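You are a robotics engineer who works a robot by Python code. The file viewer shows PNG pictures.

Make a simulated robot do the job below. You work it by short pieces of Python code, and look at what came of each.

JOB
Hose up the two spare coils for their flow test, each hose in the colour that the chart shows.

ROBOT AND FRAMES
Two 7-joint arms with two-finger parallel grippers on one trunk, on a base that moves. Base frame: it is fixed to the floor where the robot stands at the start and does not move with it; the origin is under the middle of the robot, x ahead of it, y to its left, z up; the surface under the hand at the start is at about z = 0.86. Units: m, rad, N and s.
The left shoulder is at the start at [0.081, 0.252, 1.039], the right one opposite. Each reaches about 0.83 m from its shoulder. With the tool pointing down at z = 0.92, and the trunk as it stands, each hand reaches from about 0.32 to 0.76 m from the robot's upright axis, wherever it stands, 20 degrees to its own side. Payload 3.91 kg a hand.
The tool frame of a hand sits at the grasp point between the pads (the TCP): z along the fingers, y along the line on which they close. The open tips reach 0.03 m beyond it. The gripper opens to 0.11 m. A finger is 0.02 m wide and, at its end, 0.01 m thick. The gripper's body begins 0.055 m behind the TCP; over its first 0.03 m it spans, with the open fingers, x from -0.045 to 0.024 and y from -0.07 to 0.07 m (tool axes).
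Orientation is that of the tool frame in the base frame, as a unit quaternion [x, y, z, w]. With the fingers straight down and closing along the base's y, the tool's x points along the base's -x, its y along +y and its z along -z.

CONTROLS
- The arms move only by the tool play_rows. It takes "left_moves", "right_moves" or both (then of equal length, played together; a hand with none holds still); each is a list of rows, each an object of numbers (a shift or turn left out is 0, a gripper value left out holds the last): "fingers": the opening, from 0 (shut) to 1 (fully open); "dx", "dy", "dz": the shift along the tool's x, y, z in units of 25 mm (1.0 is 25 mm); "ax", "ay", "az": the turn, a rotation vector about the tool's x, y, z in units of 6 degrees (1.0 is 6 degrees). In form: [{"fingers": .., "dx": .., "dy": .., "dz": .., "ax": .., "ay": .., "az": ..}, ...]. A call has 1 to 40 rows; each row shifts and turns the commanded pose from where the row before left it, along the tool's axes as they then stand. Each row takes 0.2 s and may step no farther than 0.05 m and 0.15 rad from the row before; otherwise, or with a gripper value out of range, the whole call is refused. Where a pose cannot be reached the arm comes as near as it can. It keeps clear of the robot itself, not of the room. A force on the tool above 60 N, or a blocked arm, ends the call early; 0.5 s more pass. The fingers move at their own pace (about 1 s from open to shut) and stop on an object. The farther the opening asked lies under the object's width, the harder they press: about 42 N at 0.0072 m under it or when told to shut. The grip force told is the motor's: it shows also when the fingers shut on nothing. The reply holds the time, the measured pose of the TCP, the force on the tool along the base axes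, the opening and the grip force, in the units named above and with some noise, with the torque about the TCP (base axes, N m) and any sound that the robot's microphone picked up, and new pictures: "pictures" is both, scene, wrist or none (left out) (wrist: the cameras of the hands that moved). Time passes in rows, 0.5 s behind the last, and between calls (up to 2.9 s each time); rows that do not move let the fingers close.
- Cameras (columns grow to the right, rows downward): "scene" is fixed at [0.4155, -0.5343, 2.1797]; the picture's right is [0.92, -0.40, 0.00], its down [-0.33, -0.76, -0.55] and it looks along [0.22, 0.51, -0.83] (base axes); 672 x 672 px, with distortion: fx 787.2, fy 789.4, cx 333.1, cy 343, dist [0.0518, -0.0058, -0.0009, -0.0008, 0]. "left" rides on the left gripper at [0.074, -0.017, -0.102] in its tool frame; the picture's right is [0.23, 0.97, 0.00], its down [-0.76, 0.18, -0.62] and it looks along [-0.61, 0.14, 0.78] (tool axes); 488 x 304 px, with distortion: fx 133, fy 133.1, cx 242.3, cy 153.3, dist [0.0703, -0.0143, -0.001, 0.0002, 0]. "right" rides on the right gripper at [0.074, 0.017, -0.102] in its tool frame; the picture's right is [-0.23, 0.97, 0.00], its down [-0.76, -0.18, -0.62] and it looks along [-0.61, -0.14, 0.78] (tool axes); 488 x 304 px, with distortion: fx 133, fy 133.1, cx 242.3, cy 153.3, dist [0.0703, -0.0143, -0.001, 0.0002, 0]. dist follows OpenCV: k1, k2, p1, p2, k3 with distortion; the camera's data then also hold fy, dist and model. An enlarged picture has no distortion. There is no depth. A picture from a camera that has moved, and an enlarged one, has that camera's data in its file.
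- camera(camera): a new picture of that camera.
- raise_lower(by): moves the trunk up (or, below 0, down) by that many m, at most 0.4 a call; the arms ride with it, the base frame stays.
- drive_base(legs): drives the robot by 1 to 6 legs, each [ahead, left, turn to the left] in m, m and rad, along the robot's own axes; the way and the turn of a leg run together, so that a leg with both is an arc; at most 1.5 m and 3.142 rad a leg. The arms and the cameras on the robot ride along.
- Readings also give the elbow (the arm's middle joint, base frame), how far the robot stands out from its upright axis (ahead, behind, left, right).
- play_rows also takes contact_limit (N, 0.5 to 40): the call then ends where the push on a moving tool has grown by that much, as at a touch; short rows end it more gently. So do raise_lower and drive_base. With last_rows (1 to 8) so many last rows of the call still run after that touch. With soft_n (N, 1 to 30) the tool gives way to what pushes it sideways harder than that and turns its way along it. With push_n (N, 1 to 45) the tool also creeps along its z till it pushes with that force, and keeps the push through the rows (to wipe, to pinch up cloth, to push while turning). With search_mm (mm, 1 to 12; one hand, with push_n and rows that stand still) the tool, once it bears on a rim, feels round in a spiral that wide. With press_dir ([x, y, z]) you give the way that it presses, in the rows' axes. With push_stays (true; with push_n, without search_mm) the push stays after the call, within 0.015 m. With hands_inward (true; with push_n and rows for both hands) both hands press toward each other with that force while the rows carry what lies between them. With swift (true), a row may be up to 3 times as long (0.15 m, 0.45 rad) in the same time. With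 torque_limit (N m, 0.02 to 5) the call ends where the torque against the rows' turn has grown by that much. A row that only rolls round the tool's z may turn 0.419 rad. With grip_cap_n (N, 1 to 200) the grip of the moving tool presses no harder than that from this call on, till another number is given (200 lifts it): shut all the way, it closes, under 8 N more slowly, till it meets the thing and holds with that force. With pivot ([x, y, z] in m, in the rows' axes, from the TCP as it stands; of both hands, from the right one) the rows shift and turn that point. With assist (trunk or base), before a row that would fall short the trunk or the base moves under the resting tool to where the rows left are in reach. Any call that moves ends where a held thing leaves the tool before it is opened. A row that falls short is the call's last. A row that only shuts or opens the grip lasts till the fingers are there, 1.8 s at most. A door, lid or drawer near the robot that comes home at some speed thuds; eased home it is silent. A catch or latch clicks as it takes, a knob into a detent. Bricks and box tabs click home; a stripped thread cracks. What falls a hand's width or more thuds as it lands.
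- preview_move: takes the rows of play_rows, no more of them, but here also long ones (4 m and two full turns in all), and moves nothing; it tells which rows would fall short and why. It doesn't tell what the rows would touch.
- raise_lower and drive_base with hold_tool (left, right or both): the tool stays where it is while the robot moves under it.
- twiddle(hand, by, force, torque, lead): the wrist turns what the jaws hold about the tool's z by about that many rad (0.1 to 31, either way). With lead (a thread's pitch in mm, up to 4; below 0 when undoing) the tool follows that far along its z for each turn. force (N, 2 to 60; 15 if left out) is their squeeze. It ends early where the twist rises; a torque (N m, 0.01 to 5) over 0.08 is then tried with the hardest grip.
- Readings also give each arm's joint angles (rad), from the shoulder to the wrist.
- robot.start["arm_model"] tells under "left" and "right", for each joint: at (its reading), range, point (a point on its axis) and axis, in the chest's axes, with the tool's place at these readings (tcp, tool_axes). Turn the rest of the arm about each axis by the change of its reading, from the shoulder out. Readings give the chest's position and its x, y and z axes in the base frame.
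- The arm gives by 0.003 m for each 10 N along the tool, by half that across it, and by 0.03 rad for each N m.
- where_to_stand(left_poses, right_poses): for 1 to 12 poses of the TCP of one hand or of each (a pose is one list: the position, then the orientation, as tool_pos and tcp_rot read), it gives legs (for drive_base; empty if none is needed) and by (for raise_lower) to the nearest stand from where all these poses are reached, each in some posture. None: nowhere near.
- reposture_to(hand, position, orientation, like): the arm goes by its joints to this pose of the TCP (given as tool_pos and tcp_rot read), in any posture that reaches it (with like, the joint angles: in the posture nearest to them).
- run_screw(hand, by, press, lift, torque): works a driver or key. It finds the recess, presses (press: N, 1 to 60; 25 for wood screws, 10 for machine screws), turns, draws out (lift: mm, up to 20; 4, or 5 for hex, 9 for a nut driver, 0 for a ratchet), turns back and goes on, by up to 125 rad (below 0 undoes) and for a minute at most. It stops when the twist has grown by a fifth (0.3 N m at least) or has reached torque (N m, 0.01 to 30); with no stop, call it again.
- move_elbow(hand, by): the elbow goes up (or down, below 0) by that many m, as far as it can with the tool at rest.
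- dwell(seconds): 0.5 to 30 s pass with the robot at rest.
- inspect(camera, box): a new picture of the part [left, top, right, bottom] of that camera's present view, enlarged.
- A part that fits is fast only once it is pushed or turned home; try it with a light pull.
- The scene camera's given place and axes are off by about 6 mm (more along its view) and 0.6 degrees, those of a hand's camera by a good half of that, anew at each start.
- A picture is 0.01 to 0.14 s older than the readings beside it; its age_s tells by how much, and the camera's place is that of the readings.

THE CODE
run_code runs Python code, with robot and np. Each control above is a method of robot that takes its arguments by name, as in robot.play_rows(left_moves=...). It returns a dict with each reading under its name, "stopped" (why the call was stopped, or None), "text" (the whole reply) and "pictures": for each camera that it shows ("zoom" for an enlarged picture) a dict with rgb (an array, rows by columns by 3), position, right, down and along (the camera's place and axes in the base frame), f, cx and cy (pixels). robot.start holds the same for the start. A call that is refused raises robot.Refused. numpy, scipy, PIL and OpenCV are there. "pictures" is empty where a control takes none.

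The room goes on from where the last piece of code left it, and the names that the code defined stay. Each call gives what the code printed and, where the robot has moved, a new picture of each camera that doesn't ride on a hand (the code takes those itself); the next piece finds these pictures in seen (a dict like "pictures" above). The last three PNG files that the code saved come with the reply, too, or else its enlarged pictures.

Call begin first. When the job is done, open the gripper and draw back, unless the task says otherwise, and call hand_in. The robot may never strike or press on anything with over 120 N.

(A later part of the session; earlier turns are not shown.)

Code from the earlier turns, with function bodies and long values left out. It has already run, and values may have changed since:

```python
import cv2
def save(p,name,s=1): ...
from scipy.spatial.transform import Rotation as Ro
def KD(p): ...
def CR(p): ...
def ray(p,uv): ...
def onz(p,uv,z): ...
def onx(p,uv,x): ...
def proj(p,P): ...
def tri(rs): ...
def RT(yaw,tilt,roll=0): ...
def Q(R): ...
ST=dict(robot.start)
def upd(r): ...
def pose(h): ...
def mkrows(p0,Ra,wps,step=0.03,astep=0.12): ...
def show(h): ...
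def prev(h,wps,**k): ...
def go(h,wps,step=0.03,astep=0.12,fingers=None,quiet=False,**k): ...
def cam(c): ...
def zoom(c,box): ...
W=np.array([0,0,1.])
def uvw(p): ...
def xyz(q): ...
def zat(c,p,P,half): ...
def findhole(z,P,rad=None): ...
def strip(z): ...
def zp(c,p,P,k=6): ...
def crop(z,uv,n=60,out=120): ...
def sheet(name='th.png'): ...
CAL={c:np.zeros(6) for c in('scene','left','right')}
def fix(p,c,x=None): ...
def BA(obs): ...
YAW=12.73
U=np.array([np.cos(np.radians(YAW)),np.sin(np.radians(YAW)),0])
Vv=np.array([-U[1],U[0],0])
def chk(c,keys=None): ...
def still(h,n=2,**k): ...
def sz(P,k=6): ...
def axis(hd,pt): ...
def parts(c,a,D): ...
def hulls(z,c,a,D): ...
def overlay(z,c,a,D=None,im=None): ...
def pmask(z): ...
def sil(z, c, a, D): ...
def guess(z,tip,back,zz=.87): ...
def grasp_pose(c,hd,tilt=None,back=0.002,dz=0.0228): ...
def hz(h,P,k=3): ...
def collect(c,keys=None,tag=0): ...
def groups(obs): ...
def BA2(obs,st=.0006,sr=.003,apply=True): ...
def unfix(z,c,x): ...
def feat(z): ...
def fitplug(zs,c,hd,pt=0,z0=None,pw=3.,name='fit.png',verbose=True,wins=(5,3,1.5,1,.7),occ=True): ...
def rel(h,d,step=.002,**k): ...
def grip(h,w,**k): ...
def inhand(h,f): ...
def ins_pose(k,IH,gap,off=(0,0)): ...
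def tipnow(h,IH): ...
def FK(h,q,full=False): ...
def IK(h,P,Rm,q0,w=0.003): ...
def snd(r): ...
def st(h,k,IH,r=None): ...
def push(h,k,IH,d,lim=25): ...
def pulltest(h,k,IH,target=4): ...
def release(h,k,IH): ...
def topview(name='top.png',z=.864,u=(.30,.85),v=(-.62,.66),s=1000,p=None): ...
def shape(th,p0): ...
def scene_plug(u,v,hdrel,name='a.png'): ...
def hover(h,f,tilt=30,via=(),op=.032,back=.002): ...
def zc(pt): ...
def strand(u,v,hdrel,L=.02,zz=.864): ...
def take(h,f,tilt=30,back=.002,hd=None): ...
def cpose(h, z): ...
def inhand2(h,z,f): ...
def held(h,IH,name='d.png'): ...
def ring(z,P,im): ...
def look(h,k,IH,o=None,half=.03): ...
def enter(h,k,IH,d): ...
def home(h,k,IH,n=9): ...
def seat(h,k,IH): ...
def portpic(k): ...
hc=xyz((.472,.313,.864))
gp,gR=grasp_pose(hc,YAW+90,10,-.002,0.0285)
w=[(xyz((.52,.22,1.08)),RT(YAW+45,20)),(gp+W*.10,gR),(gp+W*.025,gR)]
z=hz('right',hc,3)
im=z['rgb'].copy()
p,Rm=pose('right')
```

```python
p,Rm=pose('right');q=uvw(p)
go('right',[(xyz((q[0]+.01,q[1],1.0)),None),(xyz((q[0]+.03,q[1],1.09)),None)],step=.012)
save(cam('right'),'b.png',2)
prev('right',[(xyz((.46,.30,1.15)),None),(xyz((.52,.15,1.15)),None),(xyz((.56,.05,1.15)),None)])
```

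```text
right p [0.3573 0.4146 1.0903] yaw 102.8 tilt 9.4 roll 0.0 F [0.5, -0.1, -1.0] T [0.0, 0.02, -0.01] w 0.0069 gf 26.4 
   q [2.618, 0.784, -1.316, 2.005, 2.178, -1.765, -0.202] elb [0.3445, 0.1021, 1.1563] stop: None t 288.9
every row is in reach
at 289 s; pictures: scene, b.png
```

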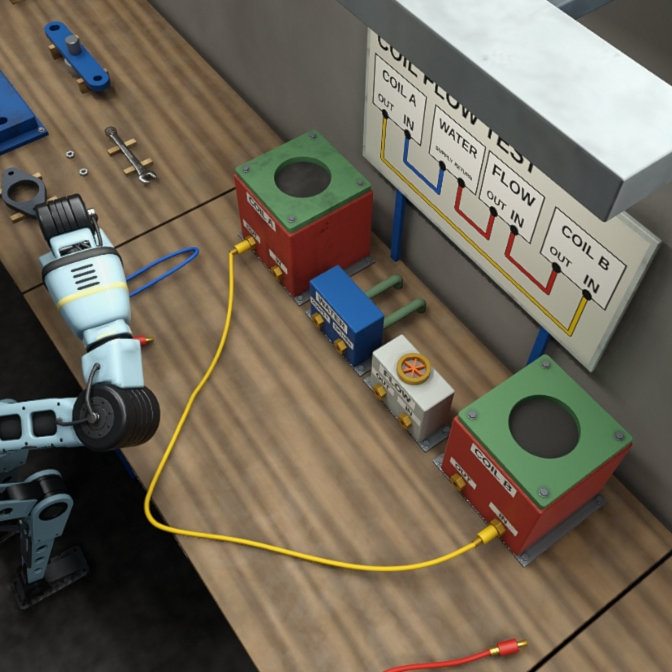

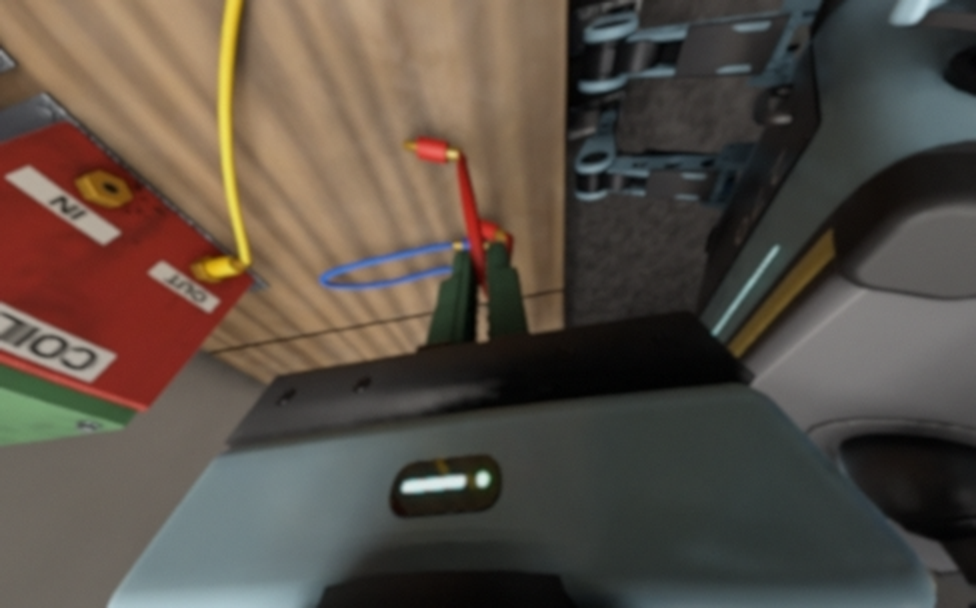

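```python
r=upd(robot.raise_lower(by=.11));show('right');print(ST['chest position'],ST['chest axes'],ST['trunk travel left (down, up)'])
save(cam('right'),'a.png',2)
p,Rm=pose('right')
w=[(xyz((.50,.25,1.20)),RT(YAW+90,10)),(xyz((.60,.05,1.20)),None),(xyz((.65,.0,1.20)),None)]
prev('right',w+[(xyz((.63,.0,1.10)),None),(xyz((.55,.0,1.03)),None),(xyz((.45,0,.92)),None)])
```

```text
right p [0.3596 0.4155 1.1999] yaw 102.7 tilt 9.8 roll -0.1 F [0.2, 0.3, -1.0] T [-0.04, -0.01, 0.0] w 0.0069 gf 27.4 
   q [2.166, 0.66, -0.939, 1.943, 2.021, -2.007, -0.113] elb [0.3643, 0.1349, 1.2023] stop: None t 291.3
[-0.0121, 0.5005, 1.154] [[0.8787, 0.19, -0.438], [-0.2114, 0.9774, 0.0], [0.4281, 0.0926, 0.899]] [-0.41, 0.104]
right hand would fall short: row 3 (row 3: joint 6 at its end (1 is at the shoulder); short by 0.006 m and 0.0 rad; another posture of the arm reaches the last pose; with assist the robot looks for a place from which the rows are in reach)
at 293 s; pictures: scene, a.png
```

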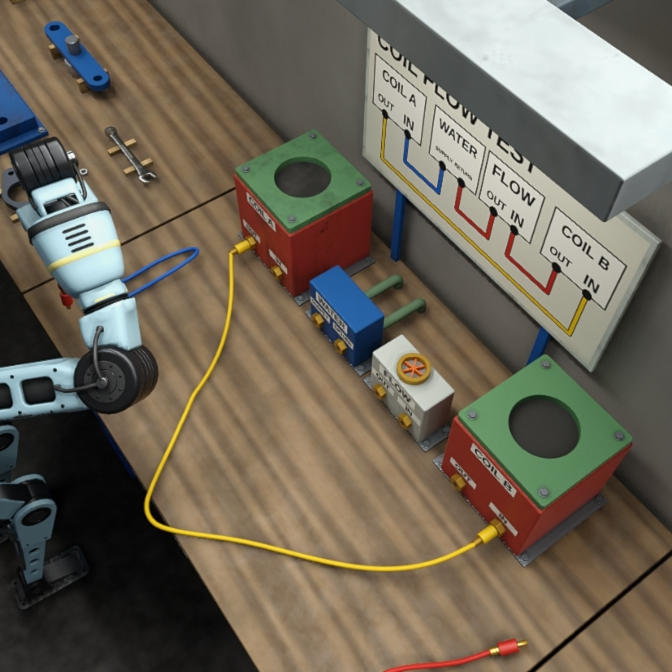

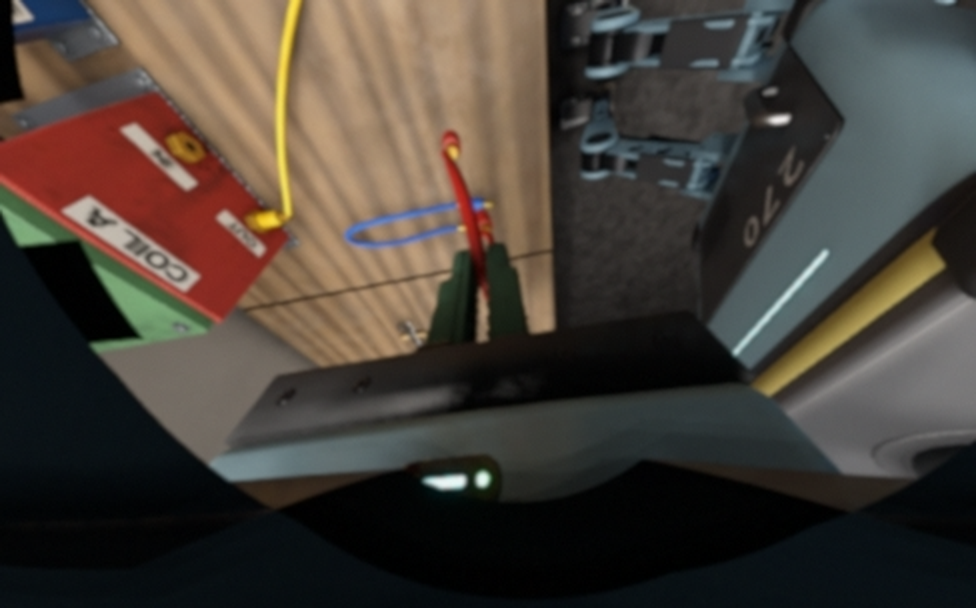

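```python
def RF(yaw,tilt,fw): return Ro.from_rotvec(-Vv*np.radians(fw)).as_matrix()@RT(yaw,tilt)
Rc=RF(YAW+90,5,18)
w=[(xyz((.47,.28,1.195)),Rc),(xyz((.50,.12,1.195)),None),(xyz((.66,.0,1.19)),None)]
r=prev('right',w+[(xyz((.65,.0,1.13)),None),(xyz((.55,.0,1.03)),None),(xyz((.45,0,.92)),RT(YAW+90,10))])
if 'every row' in r['text']:
    go('right',w,step=.012,astep=.06);robot.dwell(seconds=1.5)
    save(cam('right'),'a.png',2)
```

```text
every row is in reach
right p [0.6444 0.1444 1.1899] yaw 102.6 tilt 5.2 roll -17.4 F [0.3, 0.1, -1.4] T [-0.03, 0.02, 0.0] w 0.0069 gf 27.5 
   q [2.243, 0.874, -1.19, 0.96, 1.433, -1.801, -1.51] elb [0.3255, 0.0715, 1.2161] stop: None t 304.5
at 307 s; pictures: scene, a.png
```

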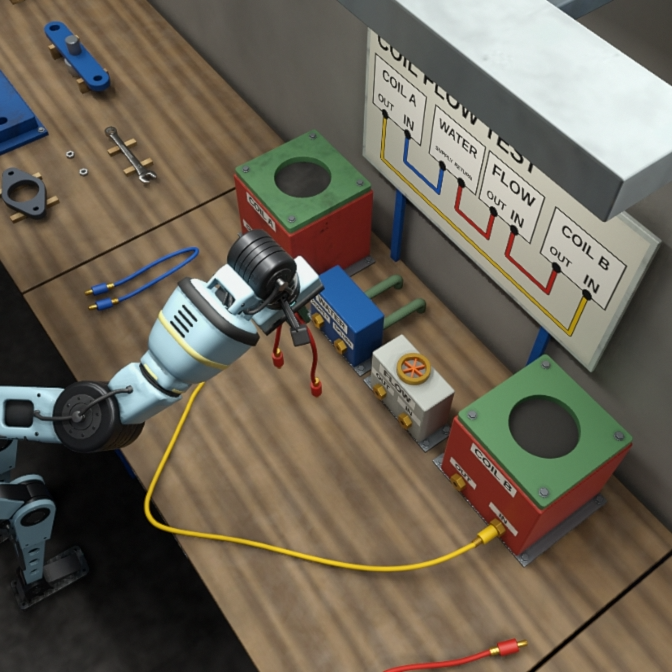

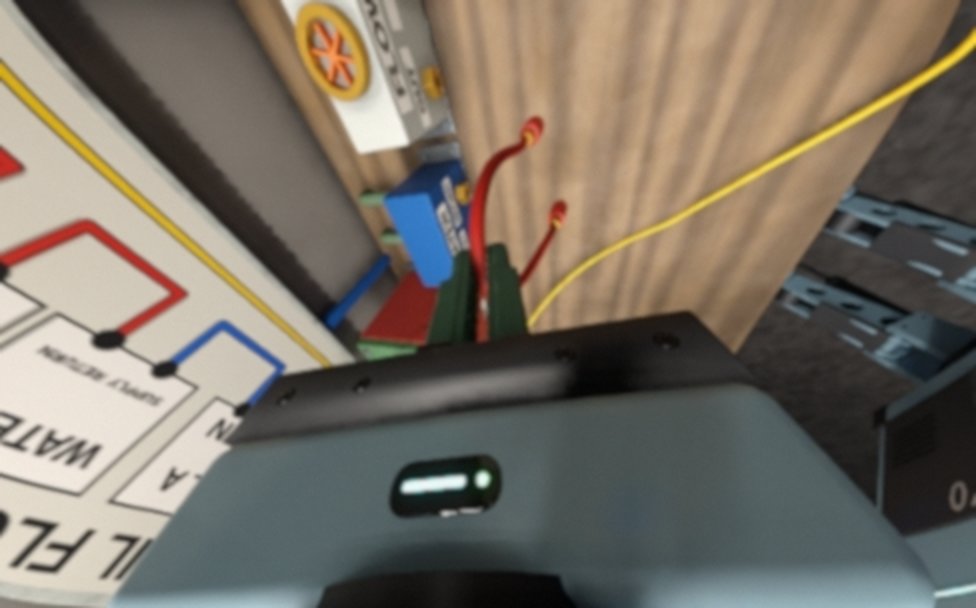

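```python
w=[(xyz((.66,.0,1.16)),Rc),(xyz((.61,.0,1.10)),Rc),(xyz((.55,.0,1.05)),Rc)]
go('right',w,step=.008)
save(cam('right'),'a.png',2)
r=upd(robot.raise_lower(by=-.11,hold_tool='right'));show('right');print(ST['chest position'],ST['trunk travel left (down, up)'])
w=[(xyz((.48,.0,.98)),RF(YAW+90,5,25)),(xyz((.44,.0,.905)),RF(YAW+90,5,25))]
r=prev('right',w)
if 'every row' in r['text']: go('right',w,step=.008)
save(cam('right'),'b.png',2)
```

```text
right p [0.5368 0.1219 1.0489] yaw 102.7 tilt 5.1 roll -18.2 F [-0.2, -0.1, -0.1] T [0.0, 0.0, 0.01] w 0.0069 gf 27.0 
   q [1.841, 1.381, -1.147, 1.719, 1.559, -1.501, -1.26] elb [0.2155, -0.0363, 1.1518] stop: None t 313.0
right p [0.5373 0.1214 1.0493] yaw 102.7 tilt 5.2 roll -18.3 F [-0.1, 0.6, -0.6] T [0.02, -0.03, 0.02] w 0.0069 gf 26.9 
   q [2.192, 1.312, -1.038, 1.649, 1.607, -1.808, -1.244] elb [0.2478, -0.0224, 1.0605] stop: None t 315.4
[0.0068, 0.5053, 1.0552] [-0.305, 0.209]
every row is in reach
right p [0.4287 0.0959 0.9057] yaw 102.9 tilt 5.2 roll -25.0 F [0.9, -0.2, 0.3] T [0.01, -0.07, 0.01] w 0.007 gf 27.9 
   q [1.894, 1.887, -1.234, 2.199, 1.63, -1.154, -1.262] elb [0.0743, -0.0705, 1.066] stop: None t 320.8
at 321 s; pictures: scene, a.png, b.png
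```

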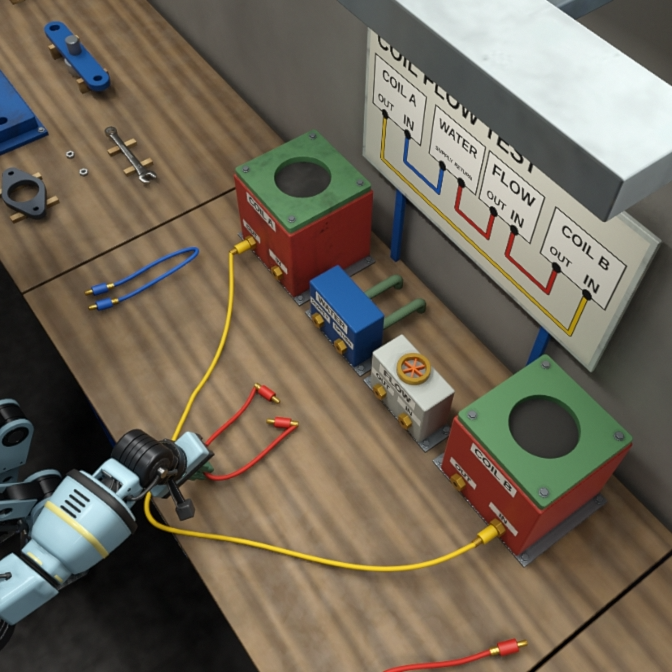

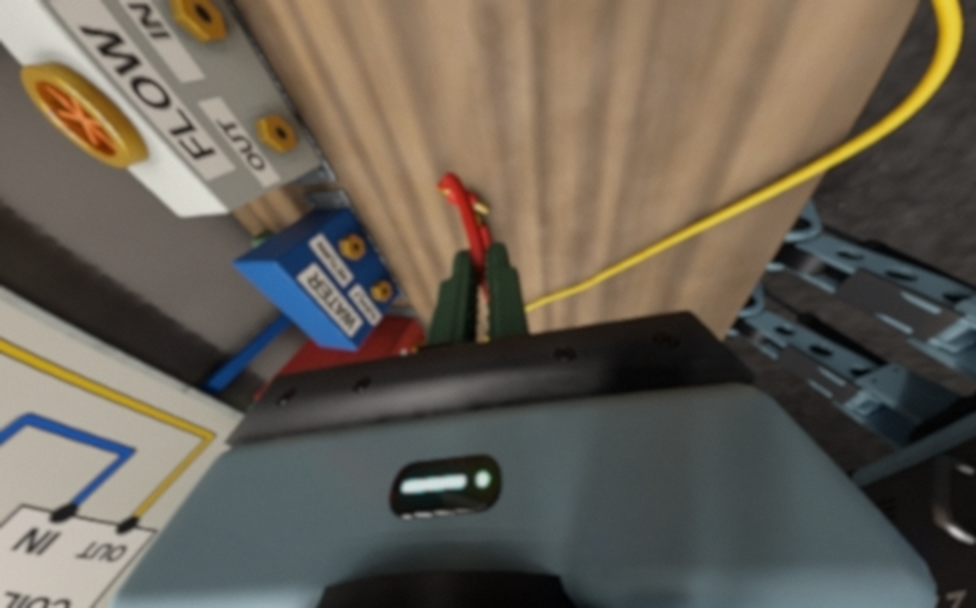

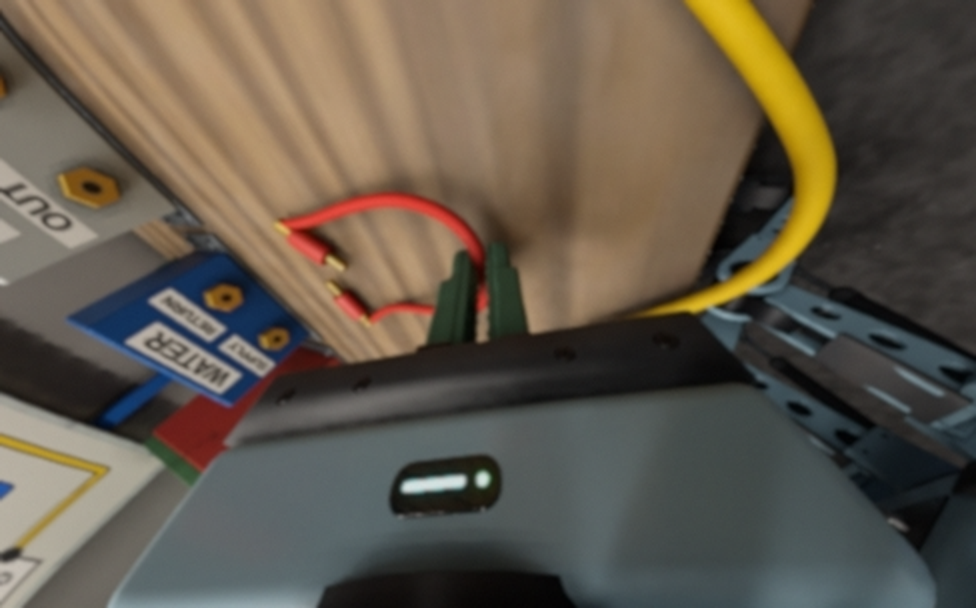

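```python
grip('right',.032,grip_cap_n=200)
p,Rm=pose('right')
go('right',[(p+W*.08,None),(xyz((.52,.03,1.06)),RT(YAW+45,20)),(xyz((.55,.03,1.10)),RT(YAW,26))])
show('left')
r=upd(robot.drive_base(legs=[[0,-.30,0.005]]));print(r['stopped'],ST['robot x, y, heading'],uvw(ST['robot x, y, heading'][:2]+[0]));show('right');show('left')
go('right',[(xyz((.55,-.38,1.10)),RT(YAW,26))])
topview('a.png')
save(sz(xyz((.63,.03,.87)),6),'b.png')
```

```text
right p [0.4289 0.096  0.9054] yaw 102.9 tilt 5.2 roll -24.8 F [0.1, -0.3, -0.6] T [0.02, -0.04, 0.06] w 0.0321 gf 0.1 
   q [1.894, 1.885, -1.234, 2.199, 1.63, -1.155, -1.262] elb [0.0743, -0.0705, 1.066] stop: None t 321.9
right p [0.5311 0.1503 1.1019] yaw 12.9 tilt 26.3 roll 0.1 F [1.0, 0.1, 0.0] T [0.01, 0.01, -0.03] w 0.0321 gf 0.1 
   q [2.14, 1.234, -0.817, 1.758, 1.48, -1.895, 0.442] elb [0.2703, -0.0105, 1.062] stop: None t 326.0
left p [0.282  1.0299 1.1409] yaw 12.9 tilt 28.1 roll 0.1 F [-0.6, 0.5, 0.7] T [0.0, 0.0, 0.0] w 0.035 gf 0.0 
   q [2.239, 1.295, -0.77, 1.861, 1.578, -2.0, 0.532] elb [0.0106, 1.0874, 1.075] stop: None t 326.0
None [0.0093, 0.1916, 0.215] [0.0513 0.1848 0.    ]
right p [ 0.5984 -0.1434  1.0999] yaw 13.2 tilt 26.3 roll -0.0 F [-0.6, 0.3, 0.2] T [-0.01, 0.0, 0.01] w 0.0321 gf 0.0 
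   q [2.138, 1.234, -0.817, 1.761, 1.48, -1.894, 0.445] elb [0.3361, -0.3075, 1.0653] stop: None t 329.3
left p [0.3438 0.7331 1.1397] yaw 13.2 tilt 28.1 roll -0.1 F [0.8, 0.1, 0.7] T [-0.03, -0.02, 0.0] w 0.035 gf 0.0 
   q [2.238, 1.295, -0.77, 1.862, 1.578, -2.0, 0.534] elb [0.0701, 0.7897, 1.0783] stop: None t 329.3
right p [ 0.6186 -0.2495  1.1006] yaw 12.9 tilt 26.2 roll 0.2 F [-0.4, 0.7, 0.1] T [0.0, -0.01, -0.04] w 0.0321 gf 0.1 
   q [2.121, 1.312, -0.78, 1.491, 1.424, -1.873, 0.105] elb [0.3169, -0.3215, 1.0657] stop: None t 330.7
at 331 s; pictures: scene, a.png, b.png
```

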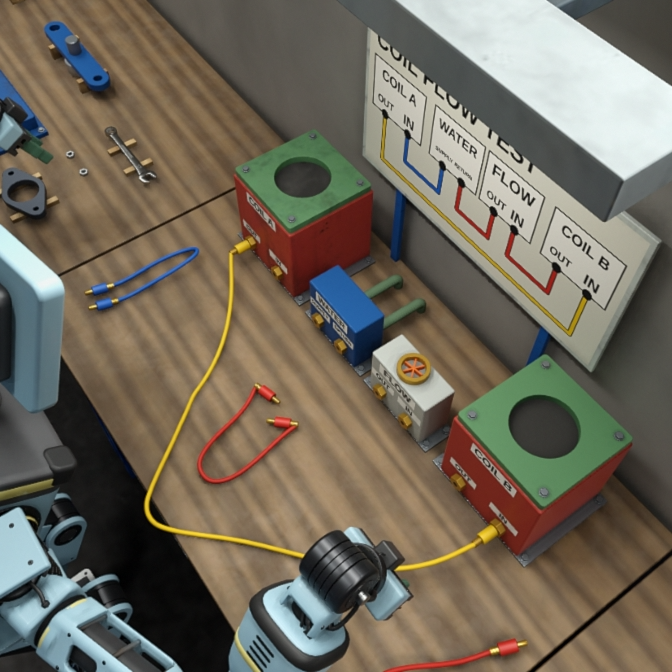

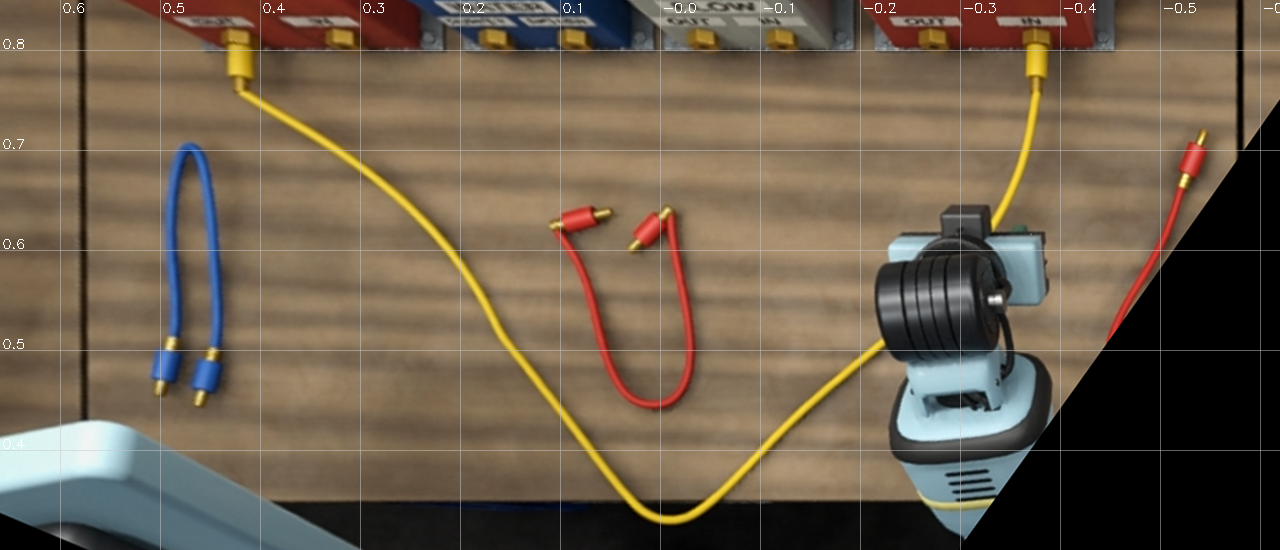

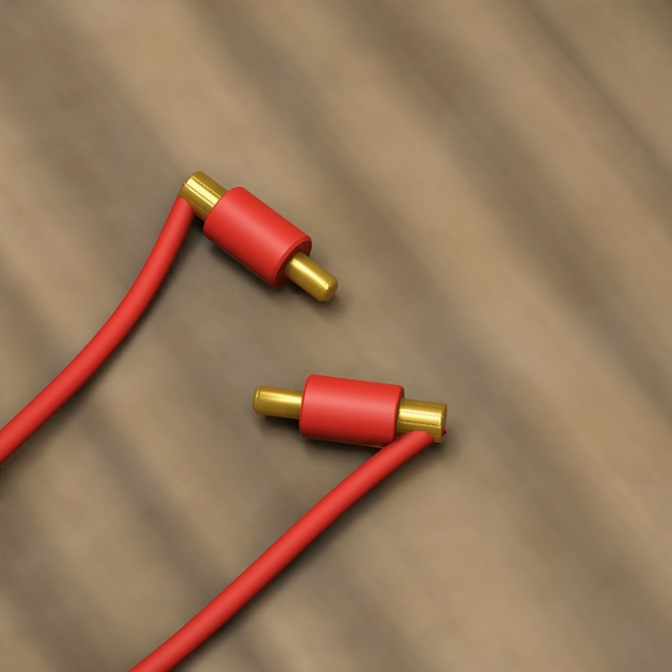

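```python
go('right',[(xyz((.55,-.22,1.10)),RT(YAW,26))])
r=upd(robot.drive_base(legs=[[0,-.16,0.005]]));print(r['stopped'],ST['robot x, y, heading'],uvw(ST['robot x, y, heading'][:2]+[0]));show('right');show('left')
fL,z=scene_plug(.630,.078,-76,'a.png')
fR,z=scene_plug(.618,.012,135,'c.png')
def hover(h,f,tilt=30,via=(),op=.032,back=.002,hd=None,name='b.png'):
    c,hd0,pt=f;hd=hd0 if hd is None else hd;gp,gR=grasp_pose([c[0],c[1],.8703],hd,tilt,back,.0222)
    w=list(via)+[(gp+W*.11,gR)];r=prev(h,w+[(gp,gR)])
    if 'every row' not in r['text']: return None
    go(h,w,fingers=op/.11,quiet=True);go(h,[(gp+W*.032,gR)],step=.02,quiet=True);still(h);show(h)
    z=hz(h,c,4);g=fitplug([z],c,hd0,pt,z0=.8712,name=name,pw=8,verbose=False)
    return fitplug([z],g[0],g[1],g[2],z0=zc(g[2]),name=name,pw=8)
fL2=hover('left',fL,via=[(xyz((.58,.25,1.06)),RT(YAW-35,28))])
```

```text
right p [ 0.5843 -0.0956  1.1001] yaw 12.7 tilt 25.9 roll -0.2 F [0.1, -0.5, 0.2] T [0.02, 0.04, -0.01] w 0.0321 gf 0.1 
   q [2.149, 1.171, -0.845, 1.864, 1.487, -1.915, 0.614] elb [0.3544, -0.2921, 1.0695] stop: None t 332.4
None [0.0433, 0.0347, 0.224] [0.0499 0.0243 0.    ]
right p [ 0.6197 -0.2484  1.0994] yaw 12.9 tilt 25.8 roll -0.1 F [-0.1, 0.2, -0.9] T [-0.01, -0.05, 0.01] w 0.0321 gf 0.0 
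   q [2.149, 1.171, -0.843, 1.864, 1.489, -1.913, 0.613] elb [0.3919, -0.4473, 1.0685] stop: None t 334.8
left p [0.3784 0.5783 1.1417] yaw 13.7 tilt 28.1 roll 0.2 F [-0.3, -0.3, -0.3] T [0.04, 0.03, 0.01] w 0.035 gf 0.1 
   q [2.185, 1.293, -0.724, 1.871, 1.567, -2.0, 0.534] elb [0.1024, 0.6349, 1.0751] stop: None t 334.8
plug [0.5974 0.2118 0.871 ] uvw [0.6294 0.0749 0.871 ] hd -60.3 (rel -73.0) pitch -6.2 medres 0.07 [49]
plug [0.6027 0.1415 0.871 ] uvw [0.6191 0.0052 0.871 ] hd 149.6 (rel 136.9) pitch 1.1 medres 0.08 [44]
every row is in reach
left p [0.5912 0.2227 0.9239] yaw -60.3 tilt 29.8 roll -0.1 F [0.4, 0.3, 0.2] T [0.01, -0.01, -0.01] w 0.032 gf 0.0 
   q [1.881, 0.489, -1.068, 1.644, 1.461, -1.442, -0.211] elb [0.3289, 0.4977, 0.9773] stop: None t 340.2
plug [0.5996 0.2106 0.8702] uvw [0.6313 0.0733 0.8702] hd -61.9 (rel -74.6) pitch -0.8 medres 0.03 [36]
at 340 s; pictures: scene, a.png, c.png, b.png
```

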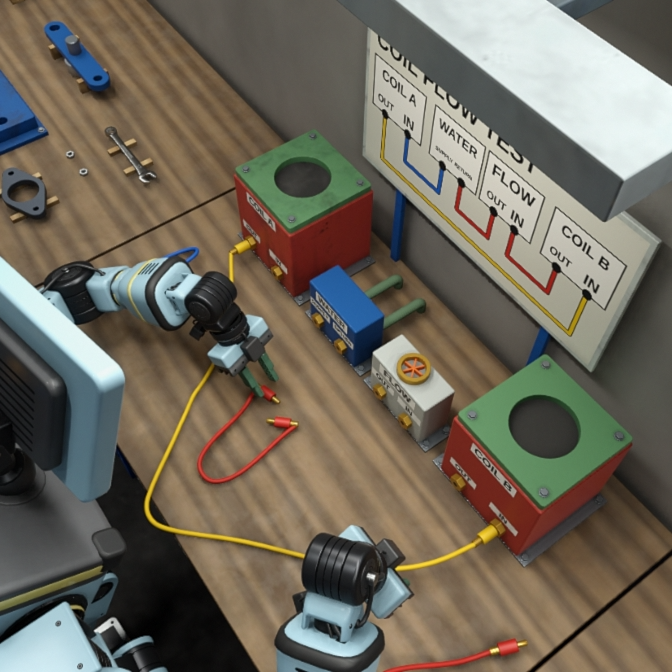

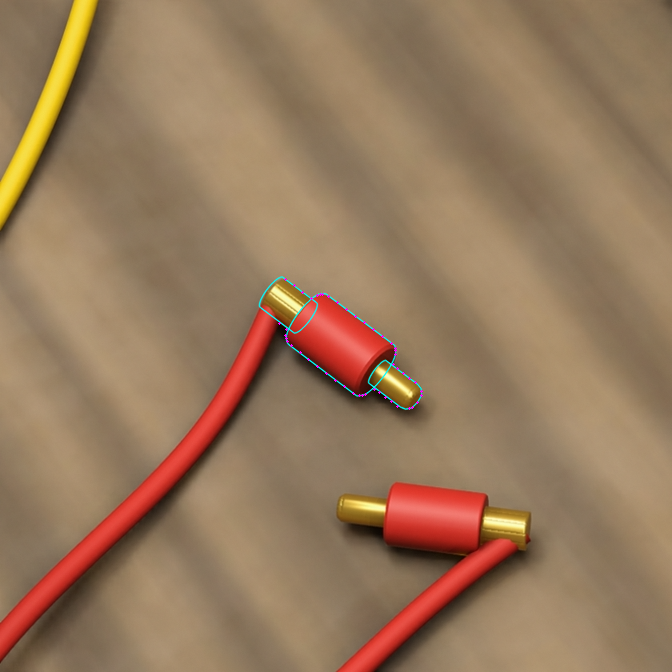

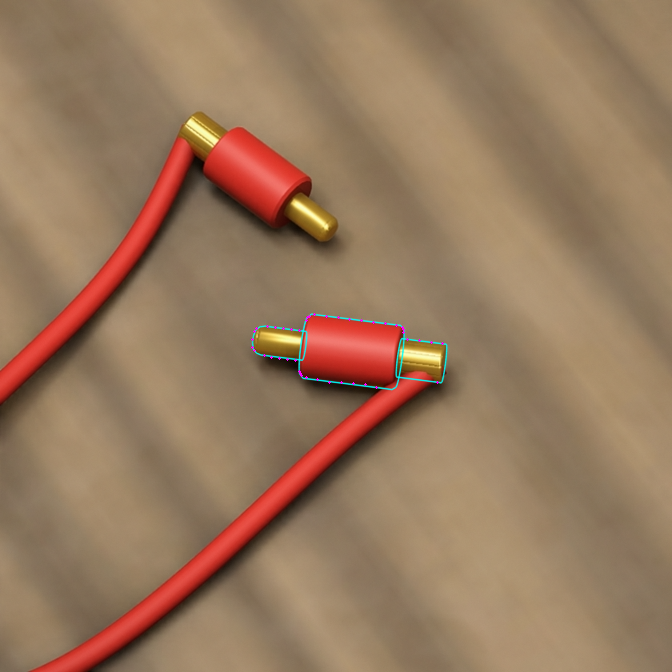

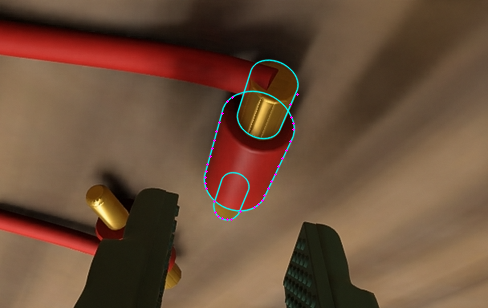

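```python
r=upd(robot.move_elbow(hand='left',by=.10));show('left')
def take(h,f,tilt=30,back=.002,hd=None,side=0):
    c,hd0,pt=f;hd=hd0 if hd is None else hd;gp,gR=grasp_pose([c[0],c[1],.8703],hd,tilt,back,.0222);gp=gp+axis(hd+90,0)*side
    go(h,[(gp+W*.014,gR)],step=.008,quiet=True,contact_limit=4)
    # fine correction from the camera alone
    z=hz(h,c,4);g=fitplug([z],c,hd0,pt,z0=zc(pt),name='c.png',verbose=False,pw=6);pc,Rc_=cpose(h,z)
    want=grasp_pose([g[0][0],g[0][1],.8703],hd,tilt,back,.0222)[0]+axis(hd+90,0)*side;d=want-pc;d[2]=0
    if np.linalg.norm(d)>.008: print('odd correction',d);return None
    r=rel(h,d-W*.004,step=.003,contact_limit=3)
    r=rel(h,-W*.0125,step=.002,contact_limit=2.5)
    if pose(h)[0][2]>.8955: print('stopped high');save(hz(h,c,3),'c.png',2);return None
    still(h);z=hz(h,c,4);pre=fitplug([z],g[0],g[1],g[2],z0=zc(g[2]),name='c.png',pw=6);cc,a=inhand2(h,z,pre)
    grip(h,0,grip_cap_n=200)
    cc[1]=0;a[1]=0;IH=(cc,a/np.linalg.norm(a));held(h,IH);return IH
IHL=take('left',fL2,30)
```

```text
left p [0.5909 0.2226 0.9246] yaw -60.3 tilt 30.1 roll -0.1 F [-0.2, 0.4, -0.2] T [0.0, 0.0, 0.02] w 0.032 gf 0.1 
   q [2.283, 0.567, -1.614, 1.646, 1.796, -1.077, -0.229] elb [0.322, 0.5172, 1.0785] stop: None t 341.7
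left p [0.5946 0.2249 0.9008] yaw -61.7 tilt 29.9 roll -0.2 F [1.1, 0.7, 0.0] T [0.0, 0.03, 0.01] w 0.032 gf 0.0 
   q [2.236, 0.565, -1.616, 1.627, 1.78, -1.061, -0.278] elb [0.3254, 0.5174, 1.0651] stop: None t 343.6
left p [0.5942 0.2265 0.8914] yaw -61.7 tilt 29.9 roll -0.2 F [-0.2, 0.5, 0.6] T [0.04, 0.0, 0.0] w 0.032 gf 0.0 
   q [2.217, 0.571, -1.62, 1.632, 1.763, -1.047, -0.279] elb [0.322, 0.5184, 1.0609] stop: stopped in row 7 (left hand): the force on the tool changed by as much as was asked; the commanded pose now lies on the row's line, as far along as the tool got t 345.8
plug [0.6003 0.2104 0.8706] uvw [0.6319 0.073  0.8706] hd -62.1 (rel -74.8) pitch -0.3 medres 0.08 [32]
in hand c [-0.0034 -0.0014  0.0271] tilt needed 30.2, side -0.4 cam-reading [-0.7 -0.7  0.9]
left p [0.5942 0.2264 0.8915] yaw -61.7 tilt 29.9 roll -0.2 F [0.1, 0.8, -0.2] T [-0.02, -0.01, -0.01] w 0.0185 gf 42.3 
   q [2.217, 0.571, -1.62, 1.632, 1.765, -1.047, -0.279] elb [0.322, 0.5184, 1.0609] stop: None t 347.3
at 347 s; pictures: scene, c.png, d.png
```

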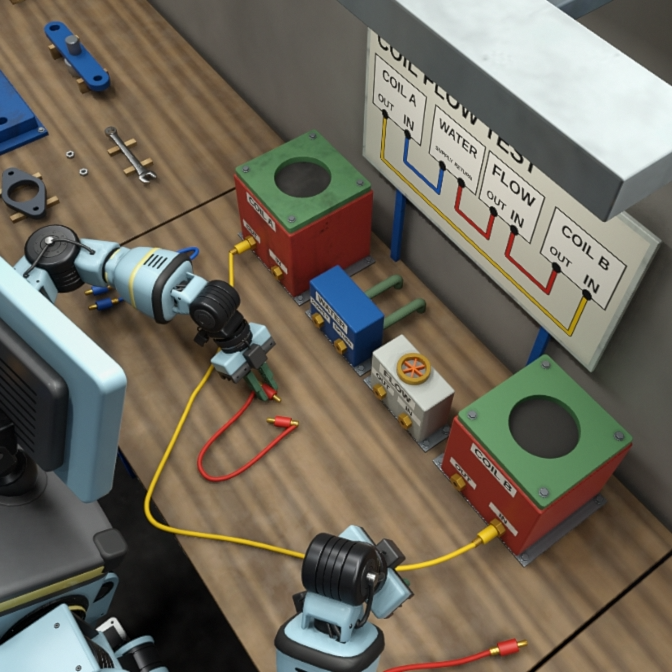

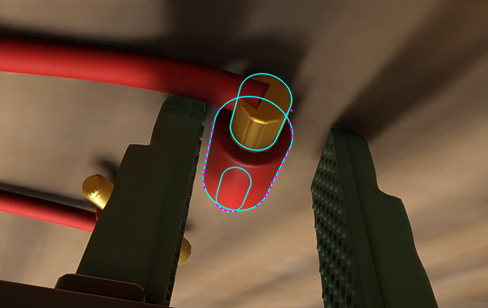

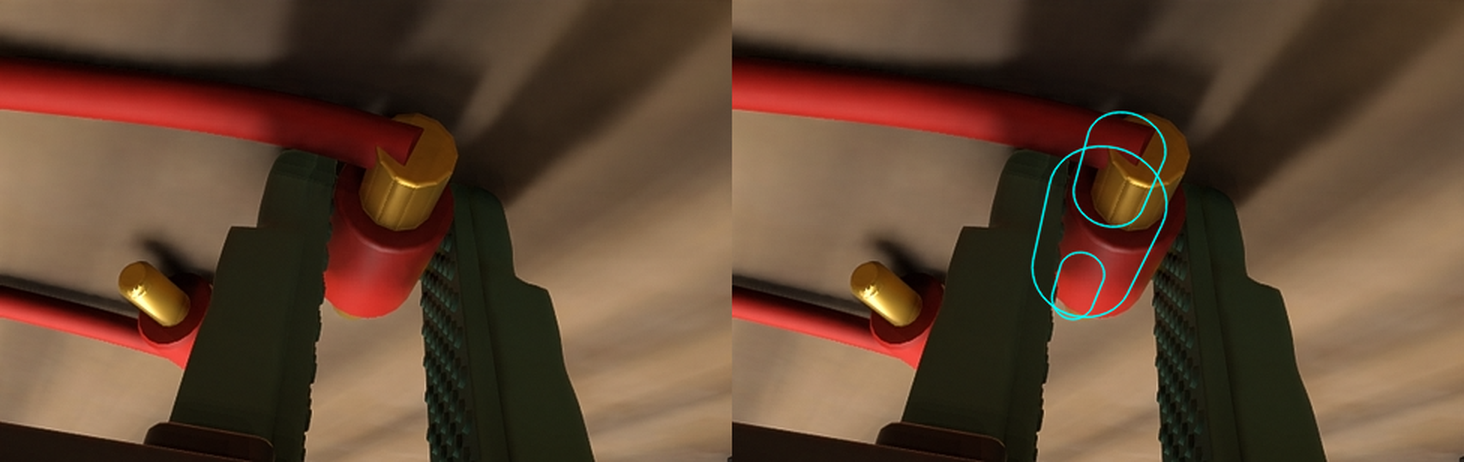

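```python
CAL['left']=CAL['left'].copy();CAL['left'][0]-=.0033
z=held('left',IHL,'d.png')
p,Rm=pose('left')
go('left',[(p+W*.012,None),(p+xyz((-.035,.035,.014)),None)],step=.006)
topview('a.png')
save(sz(xyz((.60,.03,.87)),6),'b.png')
```

```text
left p [0.5519 0.2517 0.904 ] yaw -61.7 tilt 29.9 roll -0.2 F [-0.7, 0.8, -1.0] T [0.0, 0.01, 0.02] w 0.0185 gf 41.5 
   q [2.232, 0.714, -1.595, 1.813, 1.754, -1.073, -0.23] elb [0.2887, 0.554, 1.0636] stop: None t 350.2
at 350 s; pictures: scene, d.png, a.png, b.png
```

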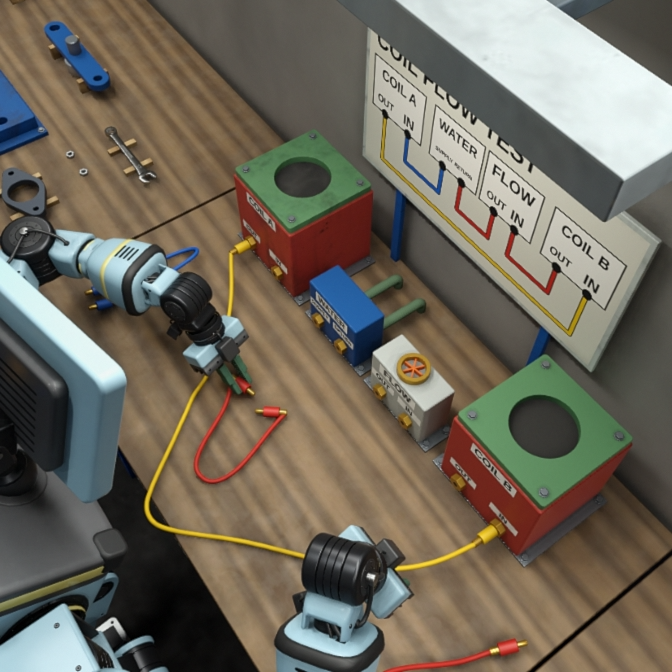

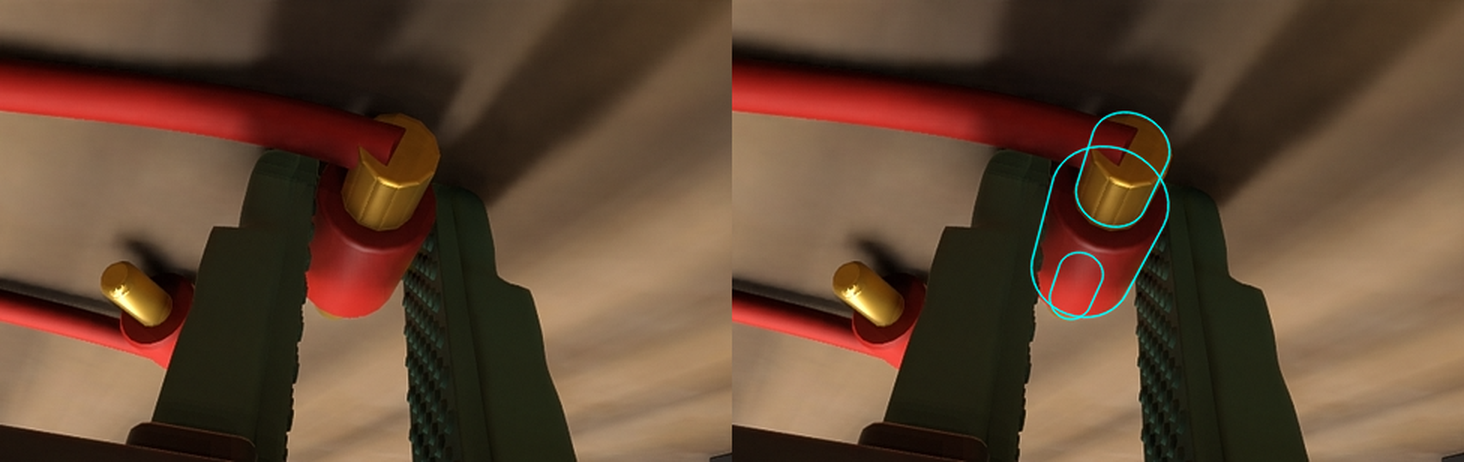

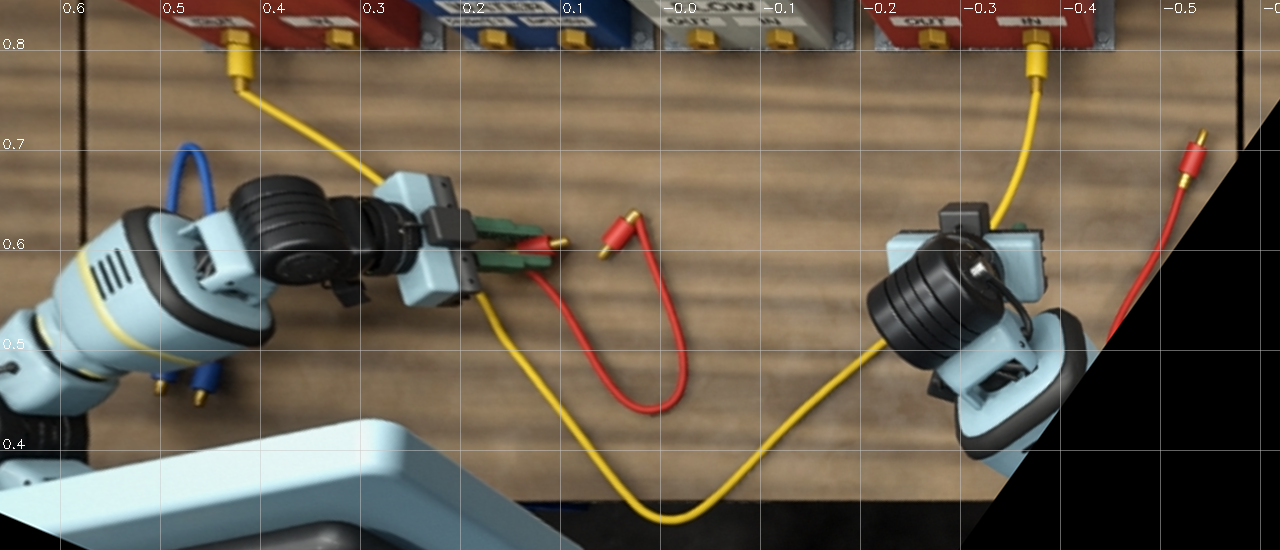

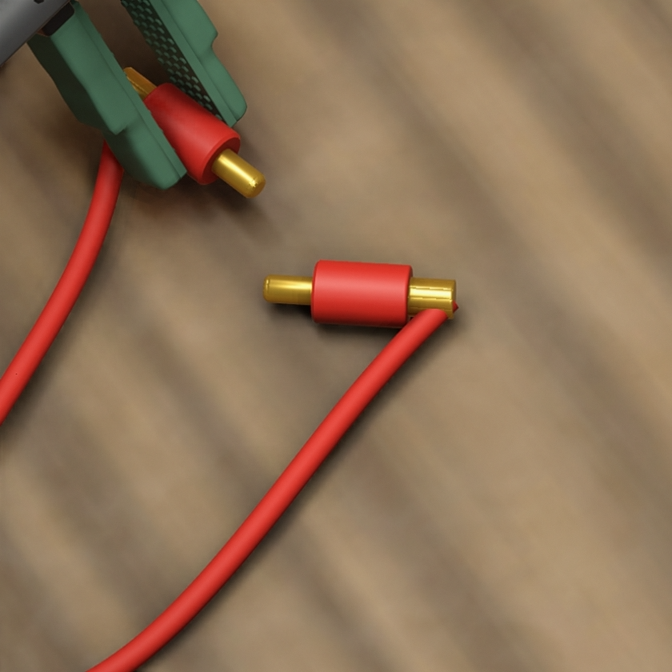

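```python
def turn_about(h,IH,hd,tilt,shift=(0,0,0)):
    p,Rm=pose(h);fl=IH[0]-IH[1]*.029;R1=RT(YAW+hd,tilt);return (p+Rm@fl+xyz(shift)-R1@fl,R1)
go('left',[turn_about('left',IHL,-40,30,(0,.01,0))],astep=.05)
robot.dwell(seconds=1.5)
def find_plug(u,v,hdrel,name='a.png'):
    f,z=scene_plug(u,v,hdrel,name);return f
fR=find_plug(.615,.048,140)
gp,gR=grasp_pose([fR[0][0],fR[0][1],.8703],fR[1],30,0,.0222)
print(uvw(gp),uvw(pose('left')[0]))
via=[(xyz((.58,-.25,1.06)),RT(YAW+50,25)),(xyz((.62,-.12,1.02)),RT(YAW+105,28))]
prev('right',via+[(gp+W*.11,gR),(gp,gR)])
```

```text
left p [0.5556 0.2678 0.9045] yaw -27.4 tilt 30.2 roll -0.0 F [0.7, -0.6, -1.0] T [-0.04, 0.03, -0.02] w 0.0185 gf 42.2 
   q [2.323, 0.728, -1.689, 1.97, 1.391, -1.07, 0.613] elb [0.2823, 0.5534, 1.0838] stop: None t 353.1
plug [0.5944 0.1776 0.871 ] uvw [0.6189 0.0422 0.871 ] hd 153.5 (rel 140.8) pitch 0.3 medres 0.08 [45]
[0.6289 0.0341 0.8925] [0.601  0.1388 0.9045]
every row is in reach
at 355 s; pictures: scene, a.png
```

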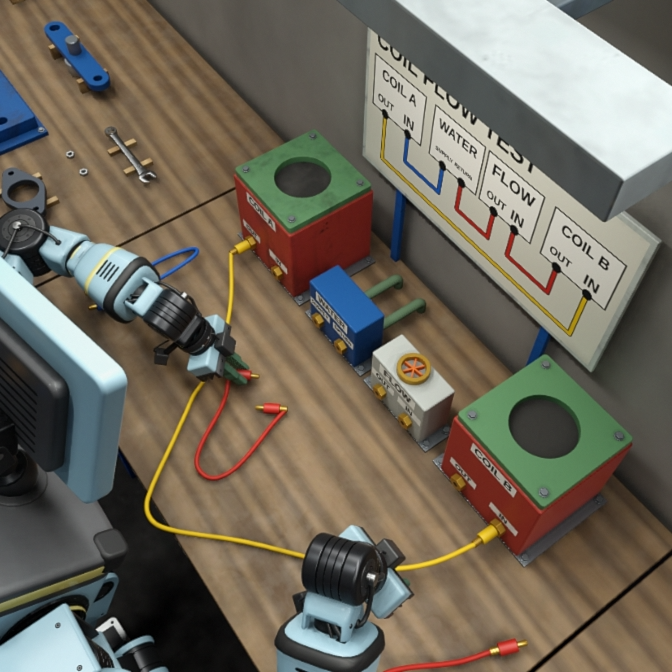

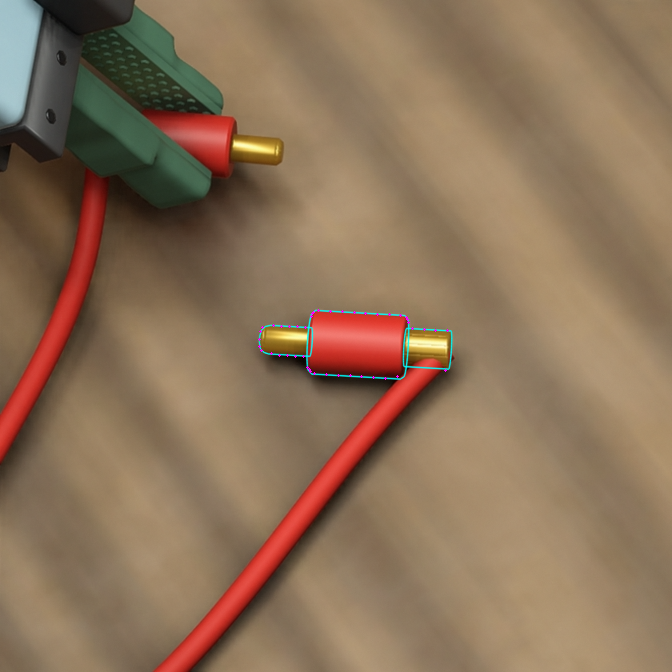

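```python
fR2=hover('right',fR,via=via,op=.030,back=0)
save(cam('right'),'c.png',2)
```

```text
every row is in reach
right p [0.6059 0.1703 0.9245] yaw 153.5 tilt 30.4 roll -0.0 F [0.7, -0.5, -0.1] T [-0.02, -0.02, 0.0] w 0.0303 gf 0.1 
   q [2.072, 0.061, -1.199, 0.878, 1.813, -1.826, -1.559] elb [0.5015, -0.1087, 1.0258] stop: None t 361.3
plug [0.5953 0.1804 0.87  ] uvw [0.6205 0.0448 0.87  ] hd 152.7 (rel 139.9) pitch 0.1 medres 0.06 [35]
at 361 s; pictures: scene, b.png, c.png
```

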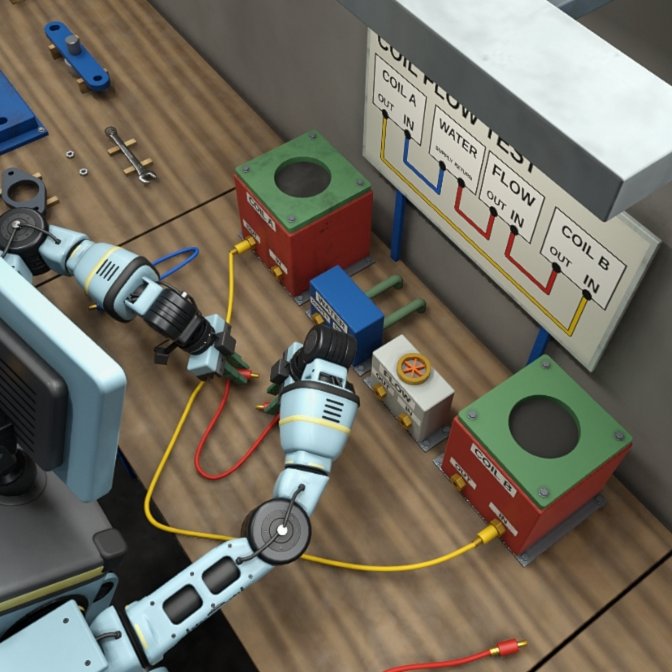

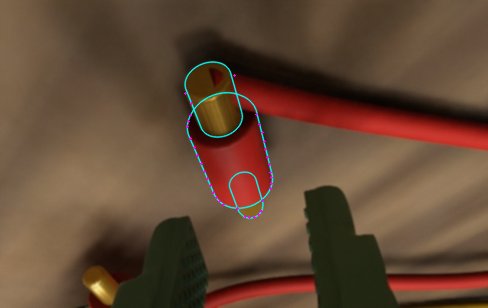

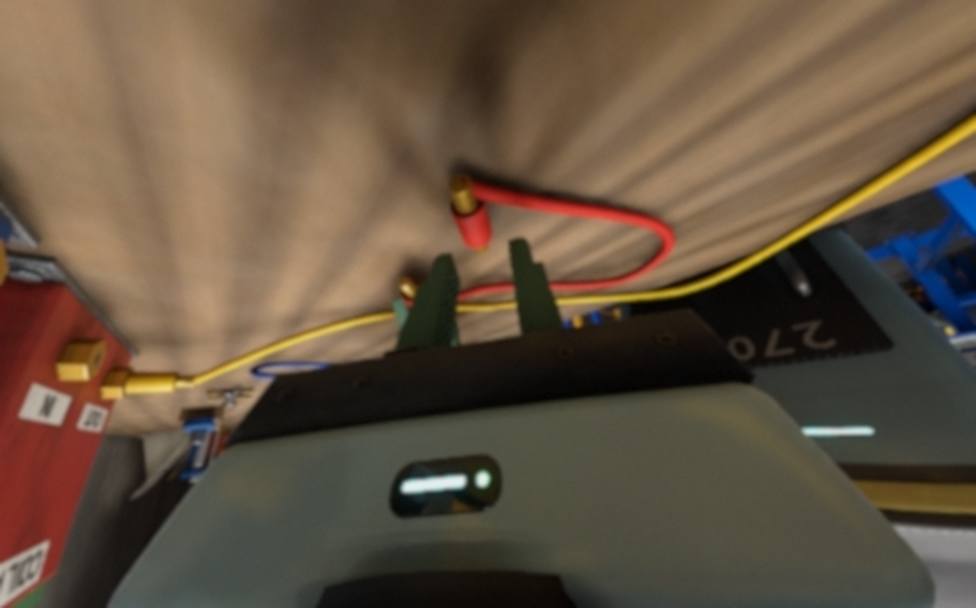

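```python
r=upd(robot.move_elbow(hand='right',by=.06));show('right')
IHR=take('right',fR2,30,back=0,side=-.002)
```

```text
right p [0.6055 0.1702 0.9245] yaw 153.6 tilt 30.4 roll -0.0 F [-0.4, 0.4, -0.3] T [0.01, -0.01, -0.02] w 0.0303 gf 0.0 
   q [2.33, 0.084, -1.777, 0.881, 2.351, -1.595, -1.684] elb [0.5004, -0.1114, 1.0927] stop: None t 362.8
right p [0.6063 0.176  0.9012] yaw 152.8 tilt 29.9 roll 0.1 F [-0.4, -0.5, 0.2] T [0.0, -0.01, -0.01] w 0.0303 gf 0.0 
   q [2.292, 0.077, -1.778, 0.885, 2.32, -1.557, -1.676] elb [0.504, -0.1129, 1.0778] stop: None t 364.8
right p [0.6056 0.1758 0.894 ] yaw 152.7 tilt 29.9 roll 0.1 F [0.5, 0.4, 1.3] T [0.0, 0.03, 0.02] w 0.0302 gf 0.1 
   q [2.279, 0.079, -1.775, 0.885, 2.309, -1.55, -1.677] elb [0.5031, -0.1104, 1.0723] stop: stopped in row 7 (right hand): the force on the tool changed by as much as was asked; the commanded pose now lies on the row's line, as far along as the tool got t 366.7
plug [0.5961 0.1784 0.8704] uvw [0.6207 0.0427 0.8704] hd 154.1 (rel 141.3) pitch 16.5 medres 0.07 [37]
in hand c [0.0004 0.002  0.0263] tilt needed 13.2, side 1.5 cam-reading [ 2.2 -1.9 -0.6]
right p [0.6057 0.1757 0.894 ] yaw 152.8 tilt 29.9 roll 0.2 F [0.6, -0.2, -0.4] T [-0.02, -0.01, -0.03] w 0.018 gf 41.6 
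   q [2.279, 0.079, -1.775, 0.887, 2.309, -1.55, -1.677] elb [0.5006, -0.113, 1.0744] stop: None t 368.2
at 368 s; pictures: scene, c.png, d.png
```

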